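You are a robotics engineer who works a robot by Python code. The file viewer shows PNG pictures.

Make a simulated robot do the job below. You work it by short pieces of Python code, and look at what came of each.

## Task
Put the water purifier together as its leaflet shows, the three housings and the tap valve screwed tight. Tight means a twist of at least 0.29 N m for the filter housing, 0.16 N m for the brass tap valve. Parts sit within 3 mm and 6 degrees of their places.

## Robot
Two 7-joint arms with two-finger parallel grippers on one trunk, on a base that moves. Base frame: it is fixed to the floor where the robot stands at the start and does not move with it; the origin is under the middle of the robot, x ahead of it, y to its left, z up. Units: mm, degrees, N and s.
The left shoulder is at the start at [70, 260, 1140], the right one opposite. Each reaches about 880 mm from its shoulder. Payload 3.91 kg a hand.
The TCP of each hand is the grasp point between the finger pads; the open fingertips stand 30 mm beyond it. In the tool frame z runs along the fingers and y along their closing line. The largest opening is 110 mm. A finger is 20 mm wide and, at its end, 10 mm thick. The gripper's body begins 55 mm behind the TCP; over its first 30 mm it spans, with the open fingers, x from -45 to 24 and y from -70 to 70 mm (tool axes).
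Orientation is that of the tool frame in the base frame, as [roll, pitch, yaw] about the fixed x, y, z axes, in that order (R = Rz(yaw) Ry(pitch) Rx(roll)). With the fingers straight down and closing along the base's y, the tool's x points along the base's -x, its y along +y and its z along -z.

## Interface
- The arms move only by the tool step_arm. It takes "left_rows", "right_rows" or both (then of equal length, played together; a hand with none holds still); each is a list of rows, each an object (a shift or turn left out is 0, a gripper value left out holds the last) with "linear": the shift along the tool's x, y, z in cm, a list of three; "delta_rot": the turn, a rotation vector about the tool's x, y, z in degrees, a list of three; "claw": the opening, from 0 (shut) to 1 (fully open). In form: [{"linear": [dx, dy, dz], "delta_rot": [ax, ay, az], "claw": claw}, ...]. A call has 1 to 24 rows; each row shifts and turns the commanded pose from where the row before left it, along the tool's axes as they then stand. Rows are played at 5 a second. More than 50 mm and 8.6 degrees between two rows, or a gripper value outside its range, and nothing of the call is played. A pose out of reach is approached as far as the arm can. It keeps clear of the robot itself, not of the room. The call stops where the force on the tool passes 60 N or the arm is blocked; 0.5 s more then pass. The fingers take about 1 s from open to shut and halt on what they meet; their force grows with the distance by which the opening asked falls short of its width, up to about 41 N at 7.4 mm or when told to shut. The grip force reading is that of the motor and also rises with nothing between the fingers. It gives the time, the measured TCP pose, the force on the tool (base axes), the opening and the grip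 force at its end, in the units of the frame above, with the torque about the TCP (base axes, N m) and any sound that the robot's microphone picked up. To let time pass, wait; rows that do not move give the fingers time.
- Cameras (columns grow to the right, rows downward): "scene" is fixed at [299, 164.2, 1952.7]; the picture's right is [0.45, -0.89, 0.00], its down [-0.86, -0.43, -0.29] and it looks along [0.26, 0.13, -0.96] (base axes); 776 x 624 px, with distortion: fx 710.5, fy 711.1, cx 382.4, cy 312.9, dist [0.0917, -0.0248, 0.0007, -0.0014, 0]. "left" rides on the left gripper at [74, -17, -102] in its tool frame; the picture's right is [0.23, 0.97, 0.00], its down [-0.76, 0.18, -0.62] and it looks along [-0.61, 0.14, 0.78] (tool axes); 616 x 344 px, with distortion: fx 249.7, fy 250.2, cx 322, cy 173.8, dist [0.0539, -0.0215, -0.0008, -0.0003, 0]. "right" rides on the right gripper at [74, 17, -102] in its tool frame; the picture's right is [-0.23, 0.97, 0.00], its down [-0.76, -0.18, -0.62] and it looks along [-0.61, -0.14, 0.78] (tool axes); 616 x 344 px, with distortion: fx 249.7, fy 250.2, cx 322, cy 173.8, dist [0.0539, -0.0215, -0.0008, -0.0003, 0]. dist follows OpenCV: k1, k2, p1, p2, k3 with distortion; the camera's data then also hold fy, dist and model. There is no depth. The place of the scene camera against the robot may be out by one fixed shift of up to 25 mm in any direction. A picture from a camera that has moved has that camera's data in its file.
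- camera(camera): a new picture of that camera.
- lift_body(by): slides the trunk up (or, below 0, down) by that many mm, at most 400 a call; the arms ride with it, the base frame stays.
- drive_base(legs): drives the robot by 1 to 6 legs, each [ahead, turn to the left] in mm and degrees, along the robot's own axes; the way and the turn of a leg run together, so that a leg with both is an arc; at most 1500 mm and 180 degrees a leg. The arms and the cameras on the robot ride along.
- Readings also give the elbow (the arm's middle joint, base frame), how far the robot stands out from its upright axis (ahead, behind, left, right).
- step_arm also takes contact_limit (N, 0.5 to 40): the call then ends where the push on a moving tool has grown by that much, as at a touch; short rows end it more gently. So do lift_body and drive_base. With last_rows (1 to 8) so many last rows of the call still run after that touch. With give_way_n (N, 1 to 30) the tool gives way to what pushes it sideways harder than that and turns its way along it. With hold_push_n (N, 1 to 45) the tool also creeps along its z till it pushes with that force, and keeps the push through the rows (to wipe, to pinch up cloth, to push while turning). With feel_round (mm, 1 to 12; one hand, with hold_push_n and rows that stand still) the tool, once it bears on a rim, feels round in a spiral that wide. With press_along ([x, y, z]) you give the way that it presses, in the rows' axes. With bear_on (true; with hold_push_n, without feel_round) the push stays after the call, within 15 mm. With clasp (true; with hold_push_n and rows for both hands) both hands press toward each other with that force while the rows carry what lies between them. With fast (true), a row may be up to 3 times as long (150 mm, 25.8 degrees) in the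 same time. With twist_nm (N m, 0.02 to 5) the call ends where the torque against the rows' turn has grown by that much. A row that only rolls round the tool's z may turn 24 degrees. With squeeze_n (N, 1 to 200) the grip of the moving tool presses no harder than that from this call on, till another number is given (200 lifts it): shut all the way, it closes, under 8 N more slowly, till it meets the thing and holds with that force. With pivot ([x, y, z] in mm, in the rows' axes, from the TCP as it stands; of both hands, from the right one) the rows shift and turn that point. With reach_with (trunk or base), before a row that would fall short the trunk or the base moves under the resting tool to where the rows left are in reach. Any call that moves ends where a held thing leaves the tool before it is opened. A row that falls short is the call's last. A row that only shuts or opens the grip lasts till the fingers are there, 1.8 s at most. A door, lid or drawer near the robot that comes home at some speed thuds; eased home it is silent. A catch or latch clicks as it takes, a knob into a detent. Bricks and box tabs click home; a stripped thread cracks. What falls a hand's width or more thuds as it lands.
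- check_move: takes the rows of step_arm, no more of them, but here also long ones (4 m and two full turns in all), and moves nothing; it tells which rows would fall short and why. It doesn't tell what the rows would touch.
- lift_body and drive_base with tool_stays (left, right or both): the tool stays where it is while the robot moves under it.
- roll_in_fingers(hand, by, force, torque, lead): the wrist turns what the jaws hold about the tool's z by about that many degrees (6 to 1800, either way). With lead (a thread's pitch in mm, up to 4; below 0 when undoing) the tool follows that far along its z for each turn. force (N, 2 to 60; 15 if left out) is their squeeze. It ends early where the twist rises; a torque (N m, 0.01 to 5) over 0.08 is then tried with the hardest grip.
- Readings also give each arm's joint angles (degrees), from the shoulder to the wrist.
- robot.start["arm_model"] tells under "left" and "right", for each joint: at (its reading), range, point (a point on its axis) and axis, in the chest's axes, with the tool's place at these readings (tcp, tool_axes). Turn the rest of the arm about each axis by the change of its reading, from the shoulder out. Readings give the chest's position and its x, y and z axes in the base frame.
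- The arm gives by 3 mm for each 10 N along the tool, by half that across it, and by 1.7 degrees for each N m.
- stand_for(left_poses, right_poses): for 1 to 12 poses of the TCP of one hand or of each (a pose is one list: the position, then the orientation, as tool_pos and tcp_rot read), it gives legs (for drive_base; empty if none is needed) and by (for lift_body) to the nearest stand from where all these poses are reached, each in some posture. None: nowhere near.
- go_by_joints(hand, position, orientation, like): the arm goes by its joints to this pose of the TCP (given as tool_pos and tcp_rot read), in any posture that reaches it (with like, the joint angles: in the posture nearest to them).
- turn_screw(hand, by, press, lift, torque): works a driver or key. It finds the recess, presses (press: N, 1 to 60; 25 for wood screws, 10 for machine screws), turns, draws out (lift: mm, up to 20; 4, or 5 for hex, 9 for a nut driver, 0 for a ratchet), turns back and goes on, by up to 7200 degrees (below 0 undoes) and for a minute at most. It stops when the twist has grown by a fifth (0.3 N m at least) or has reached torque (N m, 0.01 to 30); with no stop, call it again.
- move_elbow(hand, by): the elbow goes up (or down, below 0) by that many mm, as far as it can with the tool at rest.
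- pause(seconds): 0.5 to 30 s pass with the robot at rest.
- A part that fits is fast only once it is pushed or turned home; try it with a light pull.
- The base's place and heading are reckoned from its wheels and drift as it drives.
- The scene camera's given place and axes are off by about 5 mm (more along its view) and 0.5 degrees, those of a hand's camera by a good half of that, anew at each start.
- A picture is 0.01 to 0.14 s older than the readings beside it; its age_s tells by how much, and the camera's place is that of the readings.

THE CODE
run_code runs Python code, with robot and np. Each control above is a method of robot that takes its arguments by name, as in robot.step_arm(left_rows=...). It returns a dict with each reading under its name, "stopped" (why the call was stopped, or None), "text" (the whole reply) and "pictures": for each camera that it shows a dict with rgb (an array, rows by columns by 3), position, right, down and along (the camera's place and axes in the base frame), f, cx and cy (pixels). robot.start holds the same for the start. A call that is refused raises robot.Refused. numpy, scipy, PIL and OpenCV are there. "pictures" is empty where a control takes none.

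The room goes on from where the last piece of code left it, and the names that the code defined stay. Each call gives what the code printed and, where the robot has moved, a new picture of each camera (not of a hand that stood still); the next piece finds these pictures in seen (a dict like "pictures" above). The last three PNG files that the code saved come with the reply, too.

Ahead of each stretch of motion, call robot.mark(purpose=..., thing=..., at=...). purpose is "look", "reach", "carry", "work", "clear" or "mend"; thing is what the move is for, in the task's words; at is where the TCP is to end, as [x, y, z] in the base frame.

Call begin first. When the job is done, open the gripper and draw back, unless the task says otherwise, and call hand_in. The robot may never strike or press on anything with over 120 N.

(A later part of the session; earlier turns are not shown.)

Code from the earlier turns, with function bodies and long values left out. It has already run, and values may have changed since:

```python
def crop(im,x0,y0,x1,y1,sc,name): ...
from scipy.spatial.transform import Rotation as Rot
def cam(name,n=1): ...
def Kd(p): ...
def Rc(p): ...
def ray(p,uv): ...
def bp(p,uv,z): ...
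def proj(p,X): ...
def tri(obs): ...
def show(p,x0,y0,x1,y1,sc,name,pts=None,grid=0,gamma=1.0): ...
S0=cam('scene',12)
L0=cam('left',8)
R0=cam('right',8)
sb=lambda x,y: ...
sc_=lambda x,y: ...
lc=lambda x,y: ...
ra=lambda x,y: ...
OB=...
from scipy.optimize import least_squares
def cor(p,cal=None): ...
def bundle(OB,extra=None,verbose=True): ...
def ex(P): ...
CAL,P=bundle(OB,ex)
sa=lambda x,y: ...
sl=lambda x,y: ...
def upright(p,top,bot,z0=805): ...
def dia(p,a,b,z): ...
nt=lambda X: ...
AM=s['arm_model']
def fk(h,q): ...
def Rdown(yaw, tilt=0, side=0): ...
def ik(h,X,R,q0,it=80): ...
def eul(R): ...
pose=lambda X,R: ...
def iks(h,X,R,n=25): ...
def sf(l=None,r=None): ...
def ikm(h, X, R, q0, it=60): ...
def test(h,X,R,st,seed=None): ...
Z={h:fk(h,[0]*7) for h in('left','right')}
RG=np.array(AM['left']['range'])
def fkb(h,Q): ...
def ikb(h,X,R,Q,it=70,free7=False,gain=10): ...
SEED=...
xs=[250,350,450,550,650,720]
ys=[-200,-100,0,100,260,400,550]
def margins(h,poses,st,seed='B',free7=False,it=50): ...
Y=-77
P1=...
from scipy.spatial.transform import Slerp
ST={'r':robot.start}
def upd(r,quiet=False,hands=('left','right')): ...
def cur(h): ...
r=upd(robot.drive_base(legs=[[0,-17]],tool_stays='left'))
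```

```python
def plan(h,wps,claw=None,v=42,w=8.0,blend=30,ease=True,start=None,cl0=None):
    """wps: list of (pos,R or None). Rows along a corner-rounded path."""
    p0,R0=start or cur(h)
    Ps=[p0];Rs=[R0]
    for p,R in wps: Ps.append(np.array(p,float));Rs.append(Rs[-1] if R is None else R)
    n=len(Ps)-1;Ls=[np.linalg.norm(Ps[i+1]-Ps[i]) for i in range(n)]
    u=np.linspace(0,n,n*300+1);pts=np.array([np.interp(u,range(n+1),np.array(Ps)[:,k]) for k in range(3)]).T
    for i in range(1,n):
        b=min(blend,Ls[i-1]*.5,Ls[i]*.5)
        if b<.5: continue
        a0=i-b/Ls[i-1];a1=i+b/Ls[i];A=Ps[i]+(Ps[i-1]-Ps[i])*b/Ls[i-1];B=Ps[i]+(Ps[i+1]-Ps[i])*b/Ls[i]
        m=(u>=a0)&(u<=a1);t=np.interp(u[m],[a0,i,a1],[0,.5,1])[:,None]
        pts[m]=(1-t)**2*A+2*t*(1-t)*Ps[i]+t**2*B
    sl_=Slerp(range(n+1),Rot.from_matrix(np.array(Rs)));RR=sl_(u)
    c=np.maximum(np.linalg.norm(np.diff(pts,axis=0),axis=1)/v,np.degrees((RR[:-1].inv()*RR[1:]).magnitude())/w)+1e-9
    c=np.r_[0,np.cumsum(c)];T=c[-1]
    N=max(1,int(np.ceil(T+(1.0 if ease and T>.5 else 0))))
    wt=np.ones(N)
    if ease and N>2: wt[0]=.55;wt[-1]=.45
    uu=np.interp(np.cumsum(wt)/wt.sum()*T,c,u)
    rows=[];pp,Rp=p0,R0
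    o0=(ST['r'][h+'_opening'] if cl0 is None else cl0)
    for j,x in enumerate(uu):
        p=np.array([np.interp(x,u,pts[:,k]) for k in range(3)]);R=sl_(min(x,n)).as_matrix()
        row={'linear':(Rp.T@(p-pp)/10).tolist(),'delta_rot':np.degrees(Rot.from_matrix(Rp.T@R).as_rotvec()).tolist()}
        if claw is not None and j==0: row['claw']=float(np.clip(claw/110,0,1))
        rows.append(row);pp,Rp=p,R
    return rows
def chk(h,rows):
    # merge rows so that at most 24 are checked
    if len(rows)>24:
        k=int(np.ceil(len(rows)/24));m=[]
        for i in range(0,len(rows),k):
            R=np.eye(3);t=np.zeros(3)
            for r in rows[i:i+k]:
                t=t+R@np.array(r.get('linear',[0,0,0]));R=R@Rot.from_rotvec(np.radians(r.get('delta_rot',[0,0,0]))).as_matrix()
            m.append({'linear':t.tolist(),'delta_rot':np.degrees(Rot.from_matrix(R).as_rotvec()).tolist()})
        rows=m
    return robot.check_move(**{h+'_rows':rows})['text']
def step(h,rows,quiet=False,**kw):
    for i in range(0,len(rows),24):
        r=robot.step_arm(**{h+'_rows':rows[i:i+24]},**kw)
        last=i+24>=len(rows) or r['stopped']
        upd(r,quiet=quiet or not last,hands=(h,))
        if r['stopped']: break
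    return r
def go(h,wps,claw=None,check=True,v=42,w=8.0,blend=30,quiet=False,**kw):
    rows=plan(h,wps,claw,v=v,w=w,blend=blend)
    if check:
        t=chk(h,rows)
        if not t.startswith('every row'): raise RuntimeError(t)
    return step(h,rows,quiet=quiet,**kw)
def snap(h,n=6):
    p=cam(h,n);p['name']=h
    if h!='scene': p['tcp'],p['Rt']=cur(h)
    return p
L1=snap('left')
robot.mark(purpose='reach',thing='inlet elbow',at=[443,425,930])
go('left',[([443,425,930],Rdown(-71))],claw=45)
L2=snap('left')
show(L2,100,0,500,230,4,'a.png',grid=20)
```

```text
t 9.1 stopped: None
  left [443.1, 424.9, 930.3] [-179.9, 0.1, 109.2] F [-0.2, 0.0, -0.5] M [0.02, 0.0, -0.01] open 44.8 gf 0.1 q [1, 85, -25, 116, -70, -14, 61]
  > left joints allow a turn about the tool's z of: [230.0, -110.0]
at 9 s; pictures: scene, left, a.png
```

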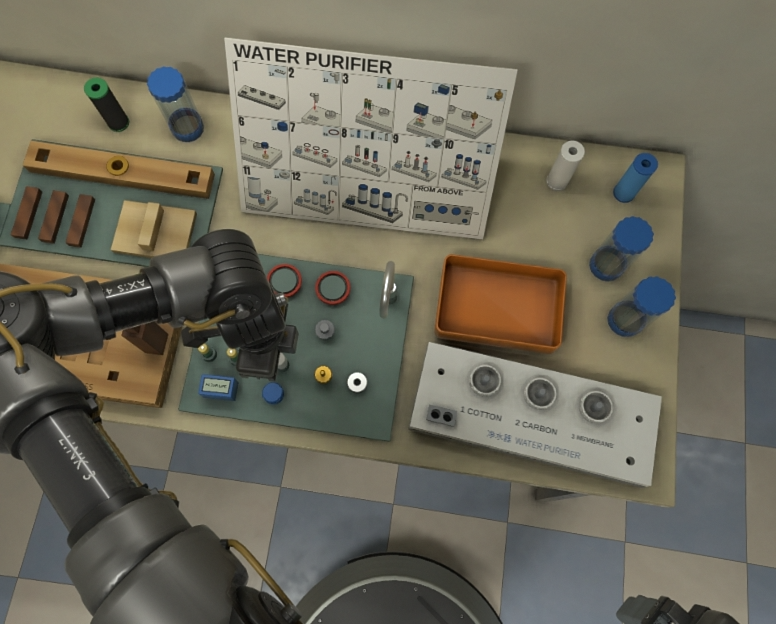

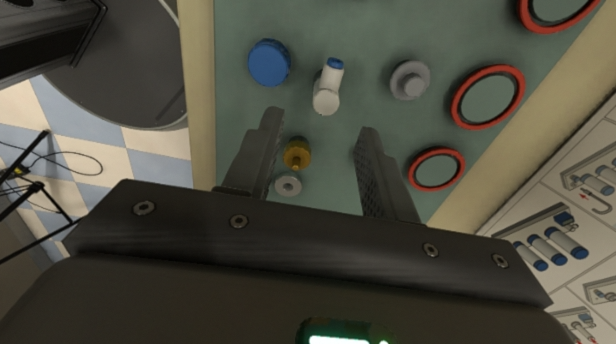

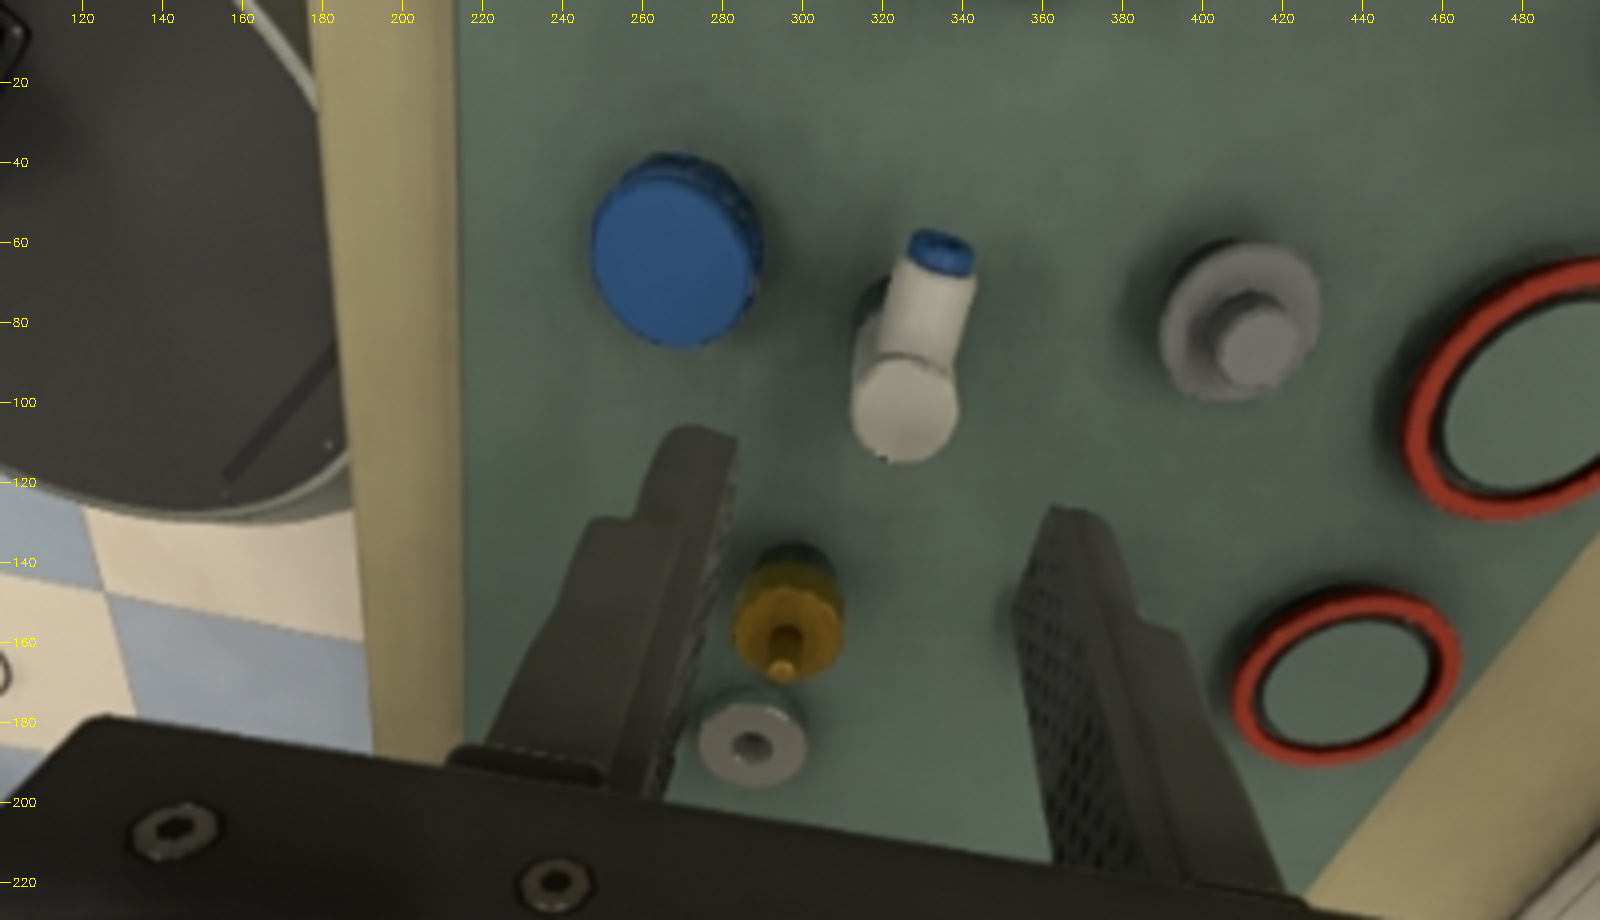

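```python
from scipy.ndimage import map_coordinates, gaussian_filter, gaussian_filter1d
def circ(p,c,r,win=2.0,ang=(0,360),pol=0,fixr=False,n=72,it=2,chan=None):
    """fit a level circle (corrected camera p) near centre c, radius r. pol +1: brighter outside, -1: darker outside"""
    c=np.array(c,float);im=p['rgb'].astype(float)
    if chan is not None: im=(im@np.array(chan,float))[...,None]
    angs=ang if isinstance(ang,list) else [ang]
    a=np.radians(np.concatenate([np.arange(x,y,360/n) for x,y in angs]));d=np.c_[np.cos(a),np.sin(a),0*a]
    for k in range(it):
        w=win if k==0 else max(win*.6,1.)
        rs=np.arange(r-w-1,r+w+1,.1)
        uv=proj(p,(c+d[:,None]*rs[None,:,None]).reshape(-1,3))
        pr=np.stack([map_coordinates(im[...,j],[uv[:,1],uv[:,0]],order=3,mode='nearest').reshape(len(a),-1) for j in range(im.shape[2])],-1)
        g=gaussian_filter1d(pr,3,axis=1,order=1)
        m=np.linalg.norm(g,axis=2) if pol==0 else pol*g.mean(2)
        m[:,:10]=-1e9;m[:,-10:]=-1e9
        i=m.argmax(1);E=c+d*rs[i][:,None];st=m.max(1);ok=(i>10)&(i<len(rs)-11)&(st>.25*np.median(st))
        E=E[ok]
        f=lambda x:np.linalg.norm(E[:,:2]-x[:2],axis=1)-(r if fixr else x[2])
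        o=least_squares(f,np.r_[c[:2],r],loss='cauchy',f_scale=.25)
        c[:2]=o.x[:2];r=r if fixr else o.x[2]
    return c,r,np.median(abs(o.fun)),proj(p,E)
def ring_pts(c,r,n=40):
    a=np.linspace(0,2*np.pi,n,endpoint=False);return np.array(c)+r*np.c_[np.cos(a),np.sin(a),0*a]
l2=lambda x,y:np.array([100+x/4-.375,y/4-.375])
C2=cor(L2)
for k,uv in [('elbow',l2(905,409)),('knob',l2(672,263)),('washer',l2(752,746)),('valvetop',l2(782,670)),('ring3',l2(1347,679))]:
    print(k,P[k],bp(C2,uv,P[k][2]))
print('cap2',bp(C2,l2(1256,346),834))
for z in(200,250,300): print('column',z,[bp(C2,u,z) for u in [[107,8],[75,65]]], 'rim',[np.linalg.norm(bp(C2,u,z)[:2]) for u in [[160,128],[100,116],[45,78],[165,3]]])
show(L2,0,0,220,200,5,'a.png',grid=20,gamma=.6)
```

```text
elbow [443.4 425.5 851.4] [444.9 425.9 851.4]
knob [395.3 415.5 823.3] [396.9 416.2 823.3]
washer [470.3 303.3 813.1] [472.  303.1 813.1]
valvetop [455.2 355.7 842.8] [457.3 353.5 842.8]
ring3 [594.8 412.  814. ] [597.8 413.  814. ]
cap2 [500.4 467.2 834. ]
column 200 [array([-43.9,  98.1, 200. ]), array([-112.9, -122. ,  200. ])] rim [np.float64(257.4739696203852), np.float64(277.05771118421933), np.float64(291.3363551411439), np.float64(213.45463145312306)]
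column 250 [array([-17.1, 121.6, 250. ]), array([-81.9, -85.3, 250. ])] rim [np.float64(234.30601177082914), np.float64(229.01068548555077), np.float64(235.83605201010243), np.float64(237.40167732332438)]
column 300 [array([  9.7, 145. , 300. ]), array([-51. , -48.6, 300. ])] rim [np.float64(218.00695484130813), np.float64(183.64253078046744), np.float64(180.34446191237137), np.float64(261.72161373321745)]
at 9 s; pictures: a.png
```

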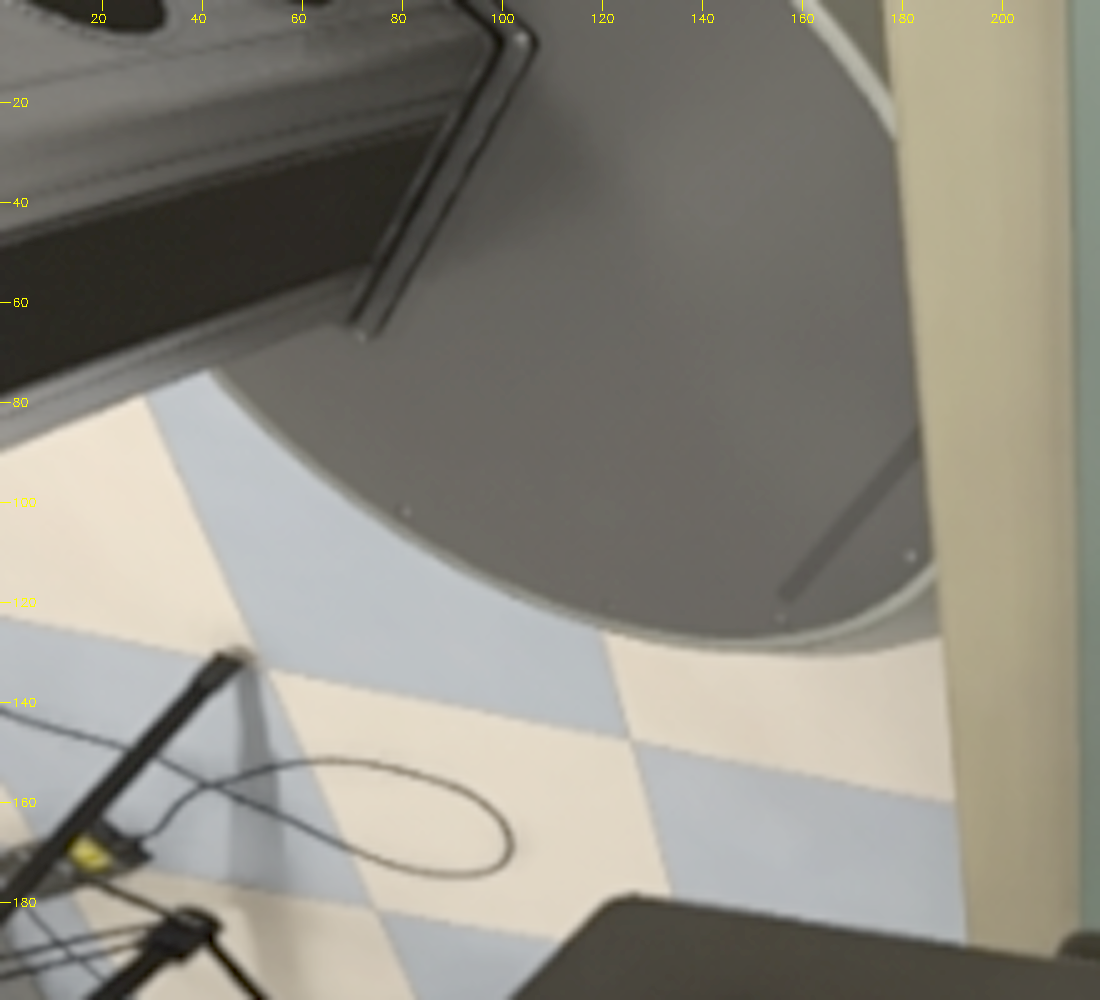

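```python
for p in (L0,R0): p['ep']=0
L1['ep']=1;L2['ep']=1
EP={0:np.zeros(3)};NOW=1
def cor(p,cal=None,ep=None):
    c=(cal or CAL)[p['name']];R=Rc(p); q=dict(p)
    pos=np.array(p['position'],float)+R@c[:3];R2=R@Rot.from_rotvec(np.radians(c[3:])).as_matrix()
    e=(ep if ep is not None else EP).get(p.get('ep',-1))
    if e is not None:
        Rz=Rot.from_euler('z',e[2],degrees=True).as_matrix();pos=Rz@pos+[e[0],e[1],0];R2=Rz@R2
    q['position']=pos;q['right'],q['down'],q['along']=R2.T
    return q
def bundle(OB,extra=None,verbose=True):
    names=[k for k in OB if len(OB[k])>1]
    X0=np.array([P[k] if k in P else tri([(cor(p),uv) for p,uv in OB[k]])[0] for k in names])
    views={}
    for i,k in enumerate(names):
        for p,uv in OB[k]: views.setdefault(id(p),[p,[],[]]); views[id(p)][1].append(i); views[id(p)][2].append(uv)
    eps=sorted(EP);ne=3*len(eps)
    def un(x): return {'scene':x[:6],'left':x[6:12],'right':x[12:18]},dict(zip(eps,x[18:18+ne].reshape(-1,3))),x[18+ne:].reshape(-1,3)
    def f(x):
        cal,ep,X=un(x); r=[]
        for p,ii,uv in views.values():
            r.append(((proj(cor(p,cal,ep),X[ii])-np.array(uv))/(0.25 if p['name']=='scene' else 0.4)).ravel())
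        r.append(cal['scene']/[14,14,14,.4,.4,.4])
        for h in['left','right']: r.append(cal[h]/[2,2,3,.3,.3,.3])
        for e in ep.values(): r.append(e/[6,6,.7])
        if extra: r.append(np.array(extra(dict(zip(names,X))),float).ravel())
        return np.concatenate(r)
    res=least_squares(f,np.r_[CAL['scene'],CAL['left'],CAL['right'],np.ravel([EP[e] for e in eps]),X0.ravel()],loss='soft_l1',f_scale=2,max_nfev=30)
    cal,ep,X=un(res.x);CAL.update(cal);EP.update(ep);P.update(dict(zip(names,X)))
    for k in cal: print(k,np.round(cal[k],2).tolist())
    print({k:np.round(v,2).tolist() for k,v in ep.items()})
    if verbose:
        for k,x in zip(names,X):
            if verbose is True or k in verbose: print(k,x,[round(float(np.linalg.norm(proj(cor(p),x)-uv)),1) for p,uv in OB[k]])
def addc(p,k,r,c=None,**kw):
    q=cor(p);c,rr,res,E=circ(q,P[k] if c is None else c,r,**kw)
    OB.setdefault(k,[]);OB[k]=[o for o in OB[k] if o[0] is not p]+[(p,proj(q,c))]
    print(k,c,'r %.2f res %.2f n %d'%(rr,res,len(E)));return E
E=[]
P['cap2']=np.array([498.5,467.5,834])
sh=np.array([1.7,.3,0])
for k,r_,kw in [('elbow',9.5,dict(ang=(170,400))),('knob',16,dict(ang=(200,400))),('washer',6,{}),('ring3',29.5,dict(chan=[1,-1,0],pol=-1)),('cap2',6.9,dict(pol=-1))]:
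    E.append(addc(L2,k,r_,P[k]+sh,**kw))
OB['valvetop'].append((L2,l2(782,670)))
show(L2,230,30,480,200,6,'a.png',pts=np.concatenate(E))
for p in (L1,L0):
  for k,r_,kw in [('elbow',9.5,dict(ang=(170,400))),('washer',6,{}),('ring3',29.5,dict(chan=[1,-1,0],pol=-1)),('ring2',29.5,dict(chan=[1,-1,0],pol=-1)),('cap2',6.9,dict(pol=-1)),('cap3',6.9,dict(pol=-1)),('hole_e',5.5,dict(pol=1)),('bh1',7.6,dict(pol=1)),('bh2',7.6,dict(pol=1)),('col1',20.5,dict(pol=1))]:
    addc(p,k,r_,P[k]+(sh if p is L1 else 0),win=3,**kw)
bundle(OB,ex)
```

```text
elbow [445.1 425.3 851.4] r 9.94 res 0.08 n 45
knob [397.6 415.4 823.3] r 15.33 res 0.19 n 37
washer [472.2 302.5 813.1] r 5.92 res 0.14 n 71
ring3 [599.1 410.8 814. ] r 29.56 res 0.16 n 65
cap2 [500.6 467.2 834. ] r 7.46 res 0.22 n 69
elbow [444.2 425.9 851.4] r 9.83 res 0.10 n 46
washer [471.5 303.5 813.1] r 5.81 res 0.15 n 72
ring3 [597.3 411.9 814. ] r 29.85 res 0.19 n 72
ring2 [572.3 490.8 814. ] r 29.87 res 0.15 n 72
cap2 [499.7 468.2 834. ] r 6.99 res 0.19 n 72
cap3 [524.5 389.1 834. ] r 7.12 res 0.22 n 72
hole_e [541.5 189.2 835.7] r 5.22 res 0.02 n 72
bh1 [476.3 168.2 841.8] r 7.44 res 0.09 n 72
bh2 [480.5 149.6 841.8] r 7.47 res 0.11 n 72
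col1 [558.  119.3 850.8] r 20.64 res 0.12 n 72
elbow [443.4 425.6 851.4] r 9.90 res 0.09 n 46
washer [471.  303.1 813.1] r 5.92 res 0.09 n 72
ring3 [596.2 411.8 814. ] r 29.80 res 0.20 n 72
ring2 [571.  490.6 814. ] r 29.76 res 0.18 n 72
cap2 [498.4 467.4 834. ] r 6.90 res 0.25 n 72
cap3 [523.8 388.9 834. ] r 7.15 res 0.15 n 71
hole_e [541.3 189.2 835.7] r 5.23 res 0.09 n 72
bh1 [476.2 168.  841.8] r 7.46 res 0.10 n 72
bh2 [480.4 149.4 841.8] r 7.45 res 0.10 n 72
col1 [557.9 119.5 850.8] r 20.51 res 0.19 n 72
scene [-9.57, 12.89, 9.57, -0.06, 0.22, 0.44]
left [-0.25, -0.11, -0.33, 0.03, 0.29, -0.09]
right [-0.63, 0.58, 0.45, -0.32, 0.01, 0.11]
{0: [-0.28, 1.54, -0.17]}
washer [471.3 303.1 814.4] [0.0, 0.1, 0.2, 0.0, 0.2]
valvetop [455.8 355.1 845.2] [0.1, 0.5, 0.2, 0.2]
cap3 [524.1 388.3 835.3] [0.2, 0.3, 0.1, 0.1]
ring3 [595.7 411.3 816.5] [0.1, 0.5, 0.1, 0.1, 0.2]
ring2 [570.7 489.7 816.6] [0.2, 0.2, 0.3]
elbow [444.3 425.1 852.2] [0.2, 0.2, 0.1, 0.1]
bat1 [407.3 538.4 857.7] [0.0, 0.0]
bat2 [421.  495.8 857.7] [0.0, 0.0]
knob [396.8 415.4 824.5] [0.2, 0.2, 0.3]
hole_e [541.3 189.1 836.8] [0.0, 0.1, 0.1]
col1 [556.5 121.3 853.5] [0.2, 0.5, 0.3, 0.2]
col2 [574.7  37.3 853.5] [0.1, 0.3]
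col3 [593.3 -46.9 853.5] [0.1, 0.3]
hole_f [ 608.7 -114.1  836.8] [0.1, 0.5]
hole_v [ 543.1 -123.6  836.9] [0.1, 0.5]
bh1 [476.  168.6 843.4] [0.0, 0.1, 0.1]
bh2 [480.3 149.9 843.4] [0.0, 0.1, 0.0]
c_rl [576.4 227.  836.7] [0.2, 0.6]
c_fl [441.5 196.2 836.9] [0.2, 0.7]
c_fr [ 522.5 -162.7  836.8] [0.1, 0.7]
c_rr [ 656.5 -132.9  836.9] [0.1, 0.5]
mat_fr [411.5 214.7 807.2] [0.1, 0.2]
cap2 [499.3 466.9 835.1] [0.0, 0.3, 0.3]
at 9 s; pictures: a.png
```

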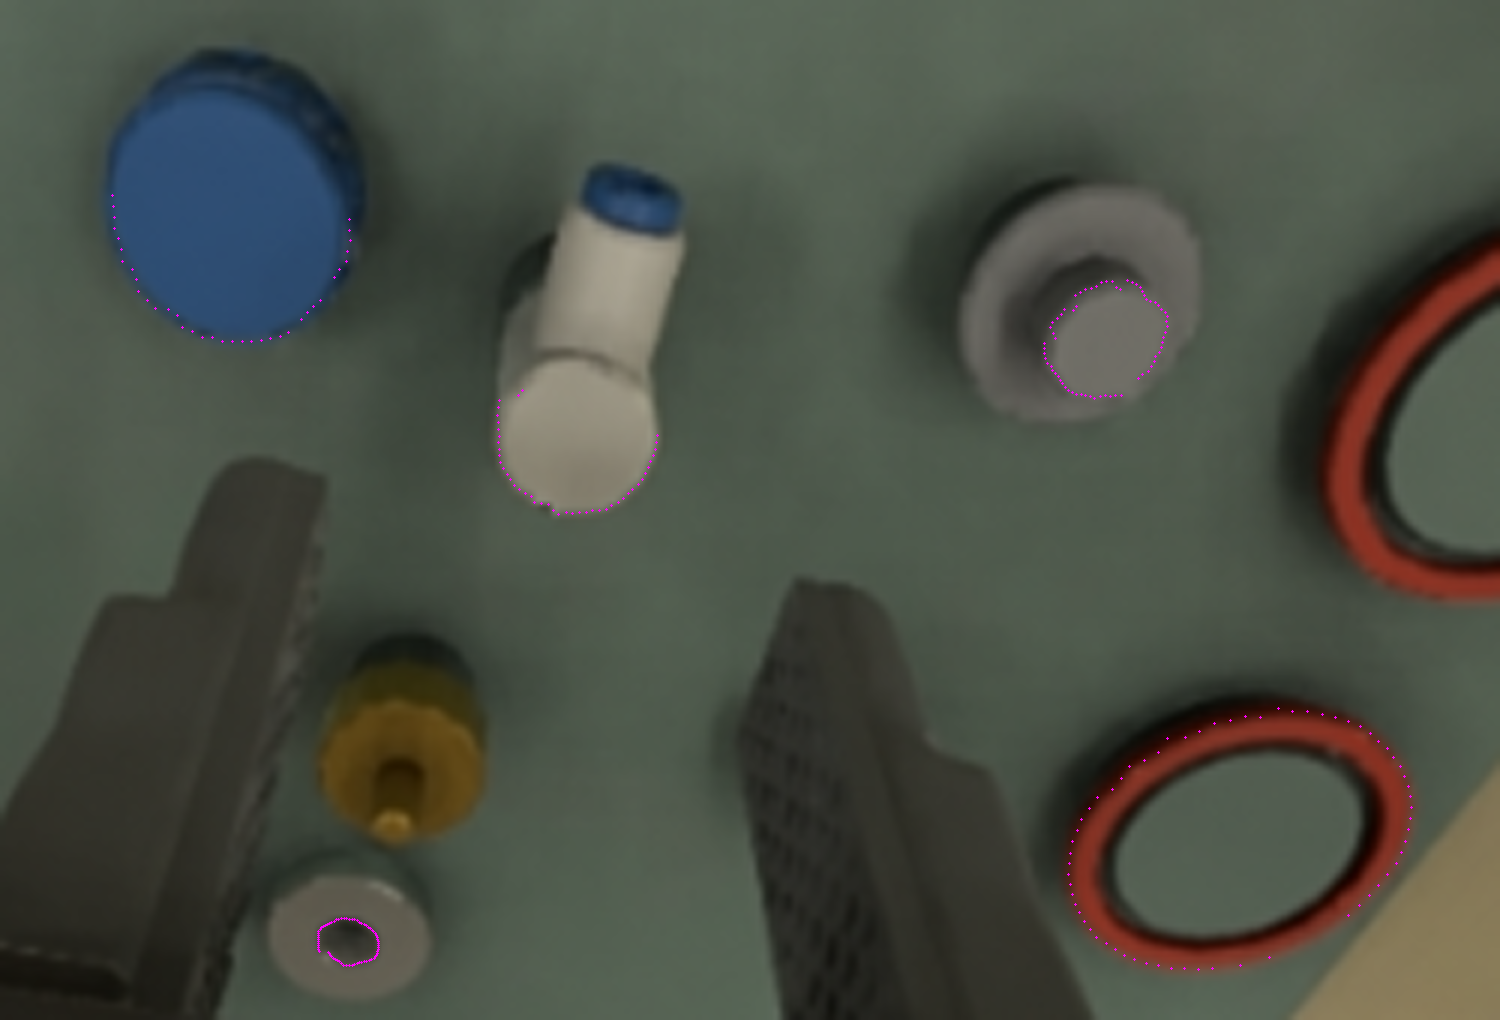

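```python
C2=cor(L2);S=cor(S0)
a6=lambda x,y:np.array([230+x/6-.42,30+y/6-.42])
for z in (842,844):
    e=[bp(C2,a6(*u),z) for u in [(568,213),(540,330),(686,240),(652,362)]]
    m=(e[0]+e[2])/2; print(z,[np.degrees(np.arctan2(*(a-b)[1::-1])).round(1) for a,b in[(e[0],e[1]),(e[2],e[3]),(m,P['elbow'])]],np.linalg.norm(e[0]-e[2]))
    print(np.degrees(np.arctan2(*(bp(S,sb(556,706),z)-P['elbow'])[1::-1])))
```

```text
842 [np.float64(108.4), np.float64(109.2), np.float64(107.5)] 14.585656648068577
106.88568867000286
844 [np.float64(108.4), np.float64(109.2), np.float64(108.1)] 14.431711084198469
107.75448395043753
at 9 s; pictures: none, as the robot has not moved
```

```python
def grip(h,mm,n=1,**kw):
    return step(h,[{'claw':float(np.clip(mm/110,0,1))}]+[{}]*(n-1),**kw)
robot.mark(purpose='reach',thing='inlet elbow',at=[444.3,425.1,860])
go('left',[([444.3,425.1,860],Rdown(-71.8))],v=30)
L3=snap('left')
grip('left',0,squeeze_n=30)
L4=snap('left')
show(L3,220,40,440,220,4,'a.png');show(L4,220,40,440,220,4,'b.png')
```

```text
t 10.3 stopped: None
  left [443.0, 424.1, 859.1] [180.0, -0.2, 108.2] F [-0.4, -0.7, -0.6] M [0.04, 0.02, 0.0] open 44.8 gf 0.0 q [1, 76, -28, 107, -67, -21, 52]
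  > left joints allow a turn about the tool's z of: [220.0, -120.0]
t 12.0 stopped: None
  left [445.5, 424.3, 860.1] [179.6, -0.1, 108.2] F [2.6, 1.0, 0.1] M [0.05, -0.13, 0.01] open 18.9 gf 24.1 q [1, 76, -28, 107, -67, -21, 52]
  > left joints allow a turn about the tool's z of: [220.0, -120.0]
at 12 s; pictures: scene, left, a.png, b.png
```

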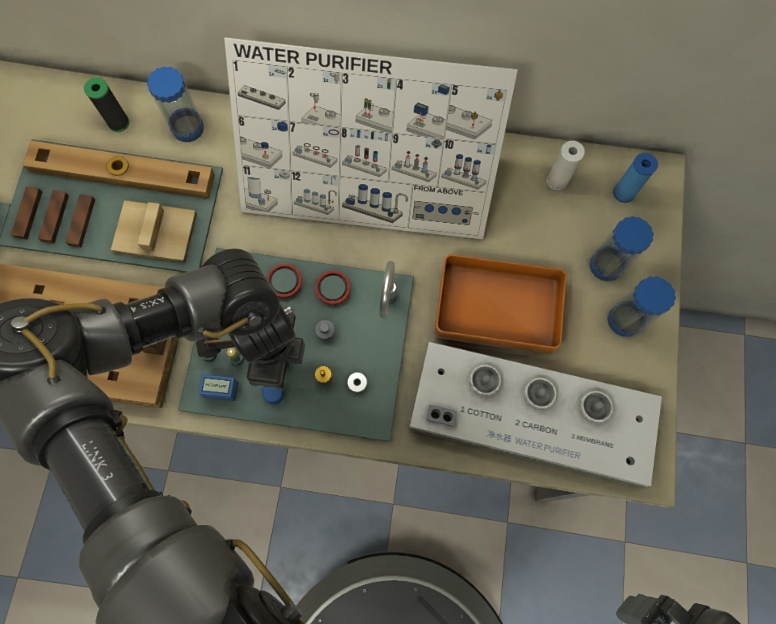

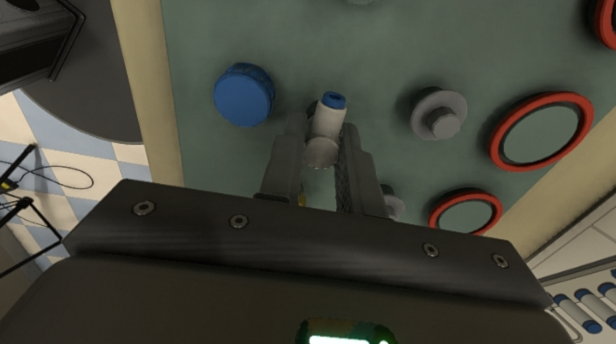

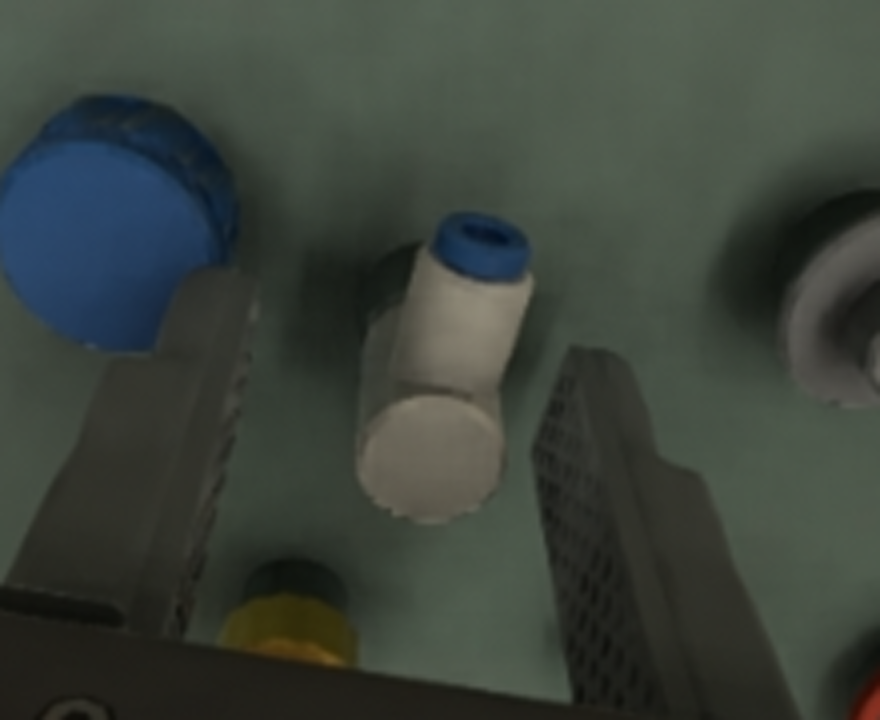

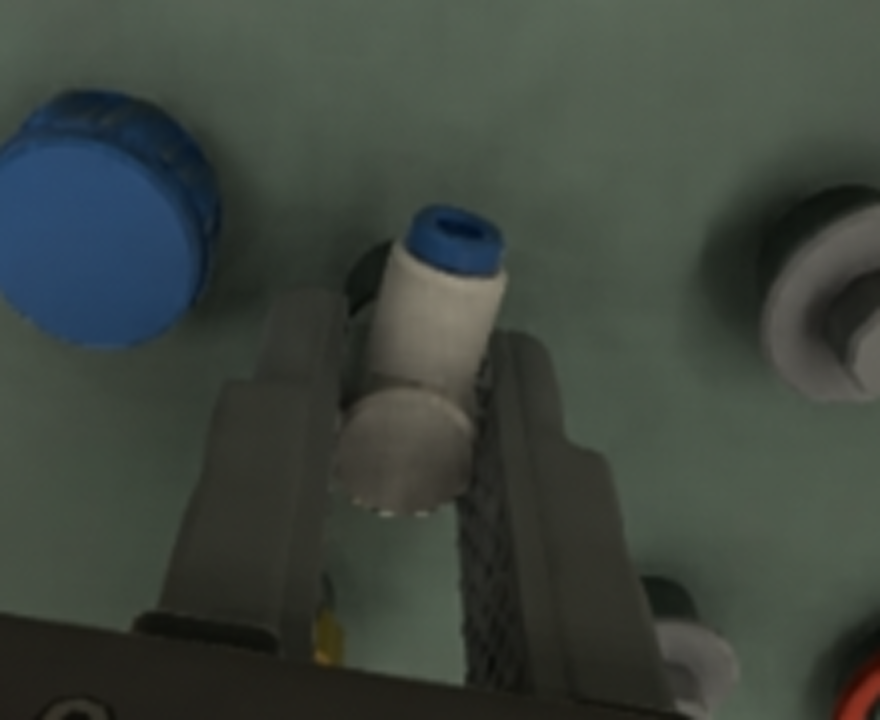

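```python
for p in (L3,L4): p['ep']=1
E=[addc(L3,'elbow',9.9,ang=(170,400)),addc(L3,'knob',15.4,ang=(20,180))]
HP=-77.4
p,R=cur('left')
robot.mark(purpose='carry',thing='inlet elbow',at=[541.3,189.1,874])
go('left',[(p+[0,0,70],None),([541.3,189.1,950],Rdown(HP))],blend=35)
L5=snap('left');L5['ep']=1
show(L5,150,0,500,220,4.5,'a.png',grid=20)
```

```text
elbow [446.  422.6 852.2] r 9.64 res 0.15 n 44
knob [397.8 412.4 824.5] r 16.60 res 0.09 n 27
t 14.3 stopped: None
  left [541.1, 188.6, 951.3] [-179.9, -0.2, 102.4] F [0.2, -0.4, 0.4] M [-0.02, -0.01, 0.0] open 18.9 gf 24.5 q [81, 50, -98, 108, -78, -10, 88]
  > left joints allow a turn about the tool's z of: [260.0, -80.0]
at 14 s; pictures: scene, left, a.png
```

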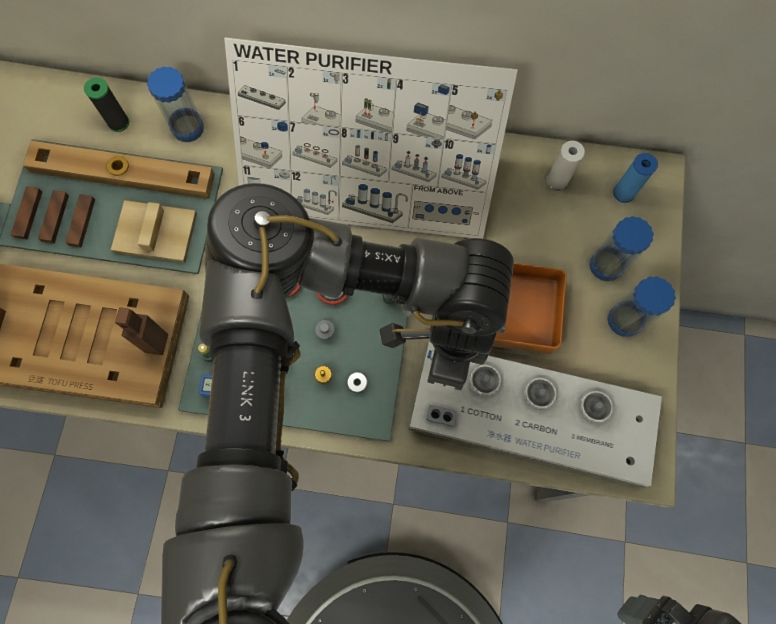

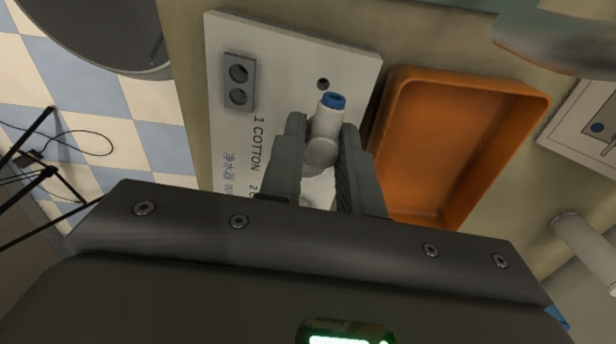

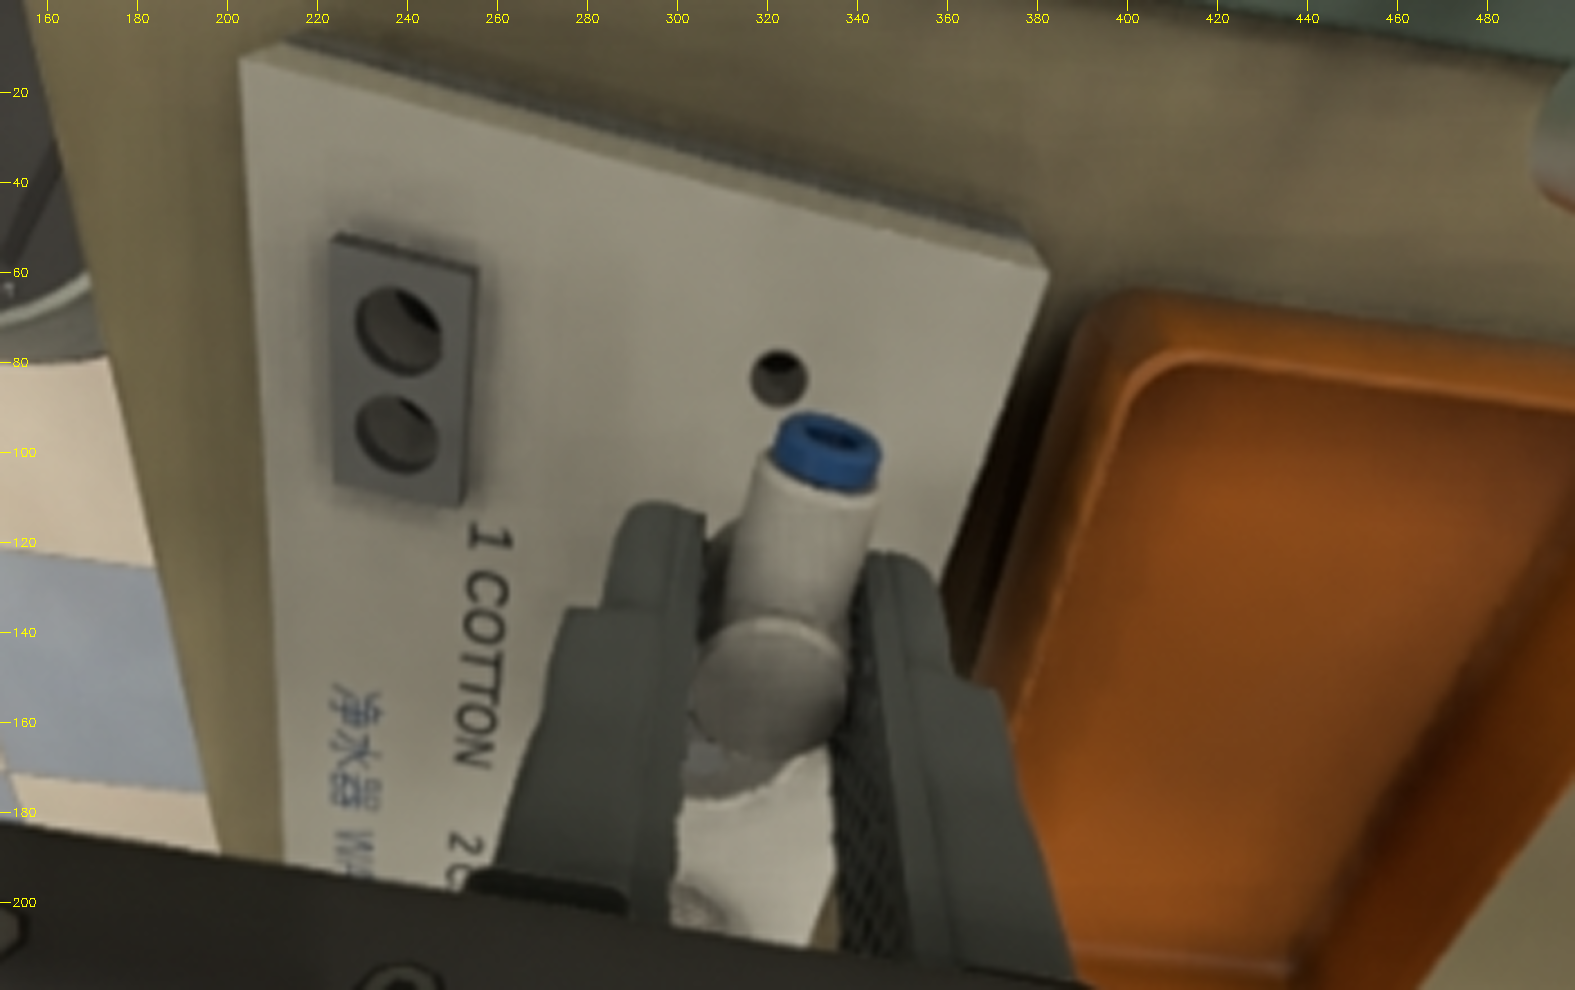

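```python
E=[addc(L5,'hole_e',5.3,pol=1),addc(L5,'bh1',7.5,pol=1),addc(L5,'bh2',7.5,pol=1)]
l5=lambda x,y:np.array([150+x/4.5-.39,y/4.5-.39])
OB['c_rl'].append((L5,l5(1050,270)));OB['c_fl'].append((L5,l5(240,59)))
bundle(OB,ex)
R1=snap('right');R1['ep']=1
show(R1,500,0,616,120,8,'a.png',grid=10)
show(L5,440,0,616,120,6,'b.png',grid=10)
show(S0,360,250,420,330,12,'c.png',grid=10)
```

```text
hole_e [540.5 189.5 836.8] r 5.33 res 0.08 n 72
bh1 [474.8 169.  843.4] r 7.55 res 0.09 n 72
bh2 [479.  150.4 843.4] r 7.59 res 0.08 n 72
scene [-12.33, 16.07, 10.64, 0.14, 0.28, 0.58]
left [-0.04, -2.36, -2.29, -0.49, 0.35, 0.07]
right [0.4, 0.73, -0.02, -0.25, 0.11, 0.28]
{0: [-0.45, 1.95, -0.21]}
washer [470.9 304.9 816.8] [0.0, 0.1, 0.2, 0.0, 0.1]
valvetop [455.5 356.8 847.2] [0.2, 0.5, 0.3, 0.3]
cap3 [523.6 389.6 838.1] [0.1, 0.4, 0.1, 0.1]
ring3 [595.3 412.5 819.3] [0.1, 0.5, 0.2, 0.2, 0.3]
ring2 [570.7 490.7 819.3] [0.2, 0.2, 0.4]
elbow [443.9 426.4 856. ] [0.3, 1.9, 0.3, 0.1, 0.5]
bat1 [407.4 539.  861.6] [0.0, 0.1]
bat2 [420.9 496.5 861.6] [0.0, 0.1]
knob [397.1 416.7 828.1] [0.3, 0.4, 1.5, 1.5]
hole_e [540.6 190.9 838.2] [0.1, 0.1, 0.1, 0.0]
col1 [555.4 123.3 855.1] [0.3, 0.5, 0.2, 0.1]
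col2 [573.4  39.5 855.1] [0.1, 0.3]
col3 [591.7 -44.5 855.1] [0.1, 0.3]
hole_f [ 607.  -111.5  838.2] [0.1, 0.4]
hole_v [ 541.5 -120.8  838.2] [0.1, 0.5]
bh1 [475.2 170.9 844.9] [0.1, 0.1, 0.1, 0.2]
bh2 [479.4 152.3 844.9] [0.2, 0.1, 0.1, 0.3]
c_rl [575.9 228.8 838.1] [0.2, 0.2, 0.2]
c_fl [441.7 198.5 838.2] [0.6, 0.6, 0.3]
c_fr [ 520.8 -159.7  838.2] [0.1, 0.7]
c_rr [ 654.7 -130.4  838.3] [0.1, 0.5]
mat_fr [411.2 216.9 809.1] [0.1, 0.1]
cap2 [500.2 468.  834.4] [0.2, 0.4, 0.2]
at 14 s; pictures: a.png, b.png, c.png
```

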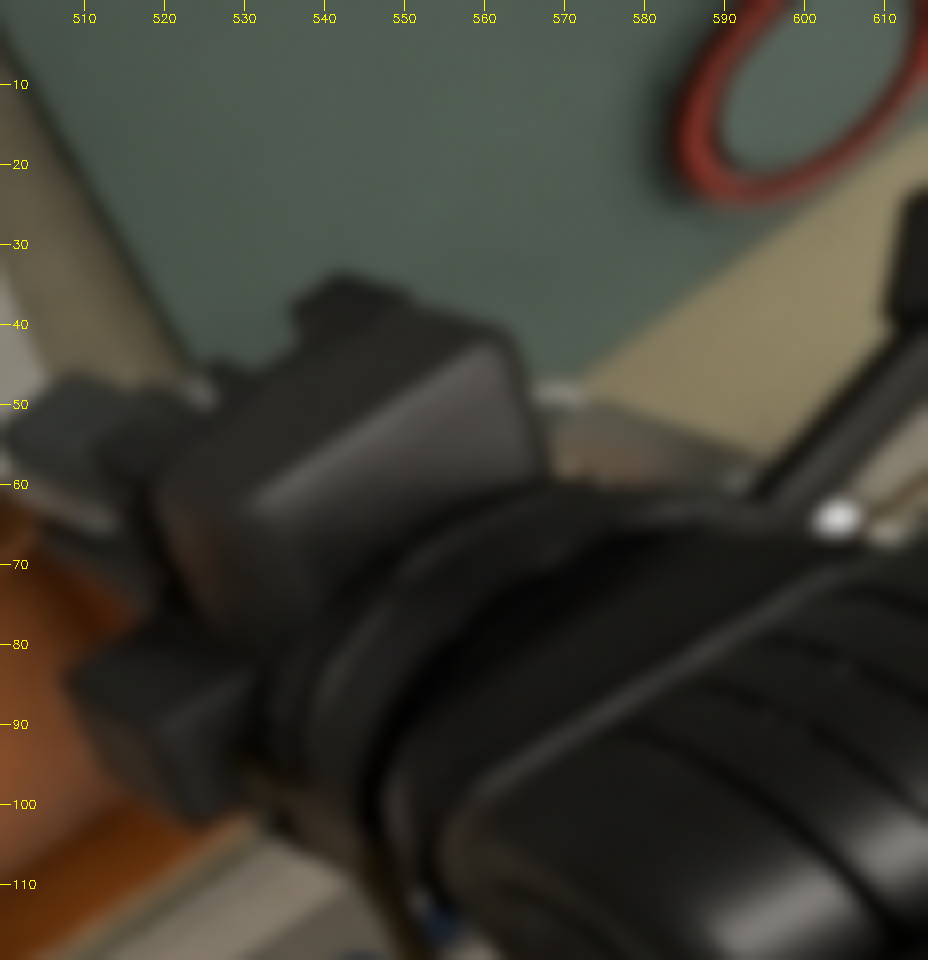

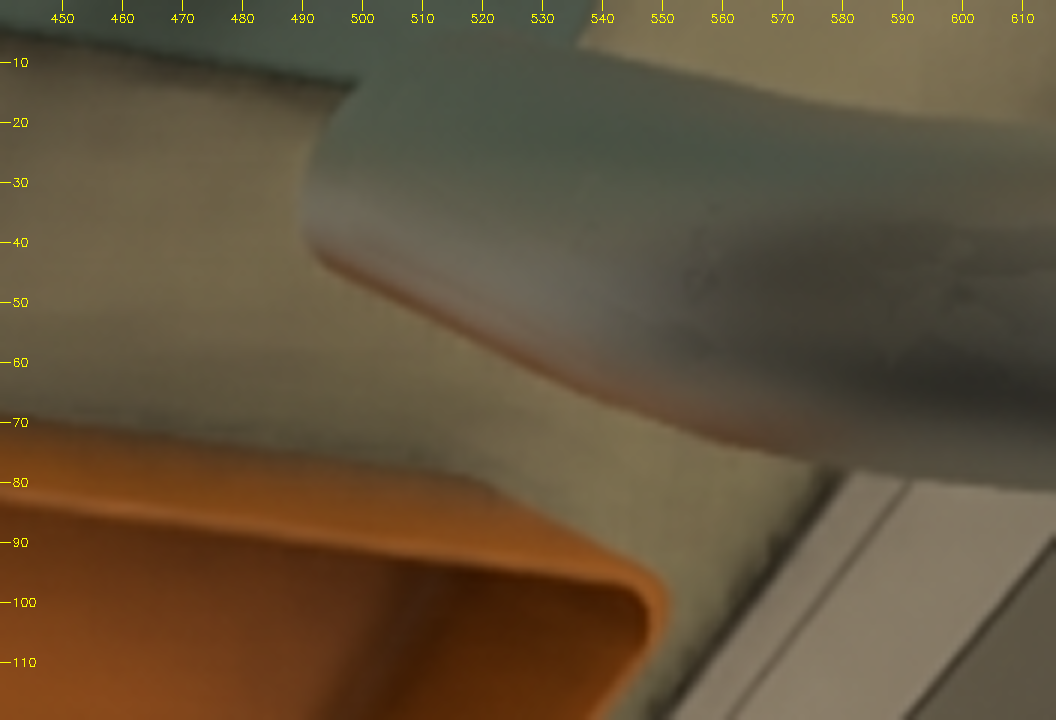

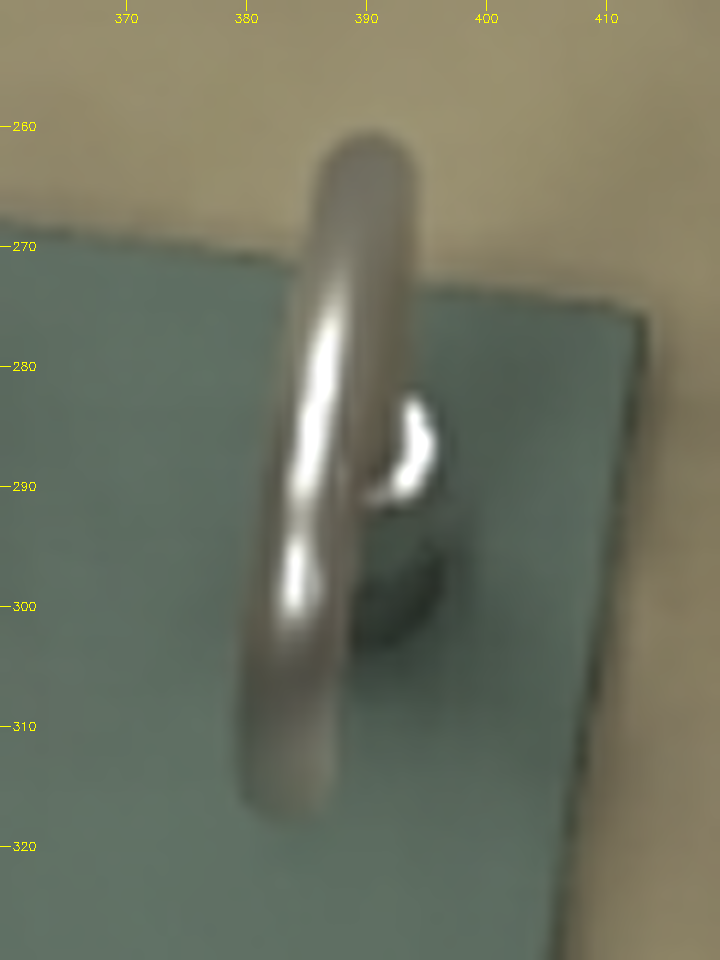

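```python
S=cor(S0);Rr=cor(R0);C5=cor(L5);L=cor(L0)
fb=bp(S,[390.7,297.6],808);print('base',fb)
print('spout end',tri([(S,np.array([383,314.])),(C5,np.array([506,26.]))]))
print('cam',C5['position'])
# plane of the faucet through base and spout: intersect right-camera rays
def onplane(p,uv,A,d):
    n=np.array([-d[1],d[0],0]);v=ray(p,uv);return p['position']+v*np.dot(A-p['position'],n)/np.dot(v,n)
sp=tri([(S,np.array([383,314.])),(C5,np.array([506,26.]))])[0];d=(sp-fb)[:2];print(np.linalg.norm(d),np.degrees(np.arctan2(d[1],d[0])));d/=np.linalg.norm(d)
for u in [(1310,745),(1365,790),(1395,830),(1412,865),(1408,915),(1380,915)]: print(onplane(Rr,ra(*u),fb,d))
show(R0,520,150,616,230,10,'a.png',grid=10,gamma=.7)
```

```text
base [625. 319. 808.]
spout end (array([ 539.2,  278.3, 1003.9]), [array([9. , 4.6]), array([ 86.4, -96.3])])
cam [ 506.1  257.8 1053.4]
94.99036518013422 -154.67472880424577
[517.4 268.  995.9]
[ 515.9  267.3 1018.5]
[ 524.   271.1 1027.8]
[ 535.9  276.8 1031.3]
[ 571.3  293.5 1021.8]
[ 591.5  303.1 1005.3]
at 14 s; pictures: a.png
```

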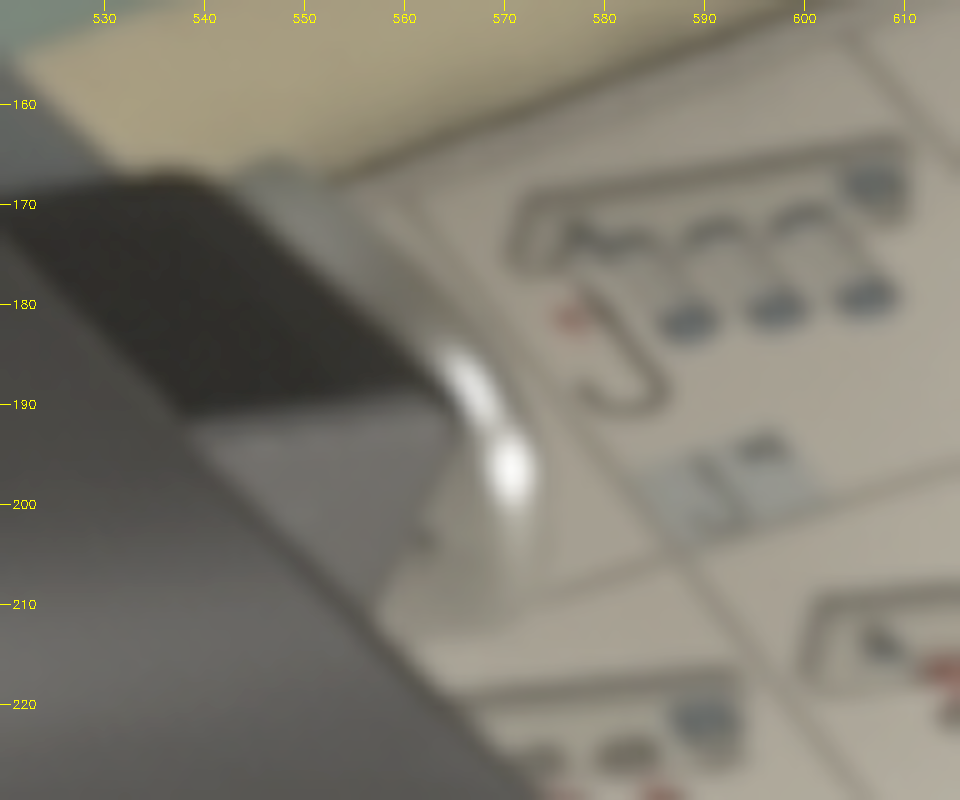

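```python
sp,res=tri([(S,np.array([383,314.])),(Rr,np.array([547.5,168.5]))]);print(sp,res)
d=(sp-fb)[:2];print(np.linalg.norm(d),np.degrees(np.arctan2(d[1],d[0])));d/=np.linalg.norm(d)
for u in [(547.5,168.5),(558,179),(566,188),(570.5,197),(570,207),(565,209)]: print(onplane(Rr,u,fb,d))
print('now: ray at heights');
for z in (960,970,980,990,1000,1010): X=bp(C5,[506,26],z);e=(X-fb)[:2];print(z,X,np.linalg.norm(e).round(1),np.degrees(np.arctan2(e[1],e[0])).round(1))
print(proj(C5,sp))
S1=snap('scene')
show(S1,340,240,520,400,6,'a.png',grid=10,gamma=.6)
```

```text
[550.7 298.  962.7] [array([-0.3,  0.1]), array([-0.2,  0.2])]
77.23489898117245 -164.227899270954
[549.8 297.7 963.2]
[552.7 298.5 984.4]
[556.7 299.7 999.5]
[ 566.7  302.5 1008.2]
[ 588.3  308.6 1008.4]
[603.2 312.8 999.6]
now: ray at heights
960 [566.4 270.2 960. ] 76.3 -140.3
970 [559.9 268.8 970. ] 82.2 -142.4
980 [553.5 267.5 980. ] 88.1 -144.3
990 [547.  266.2 990. ] 94.2 -145.9
1000 [ 540.6  264.9 1000. ] 100.3 -147.4
1010 [ 534.1  263.6 1010. ] 106.4 -148.6
[ 560.6 -122. ]
at 14 s; pictures: a.png
```

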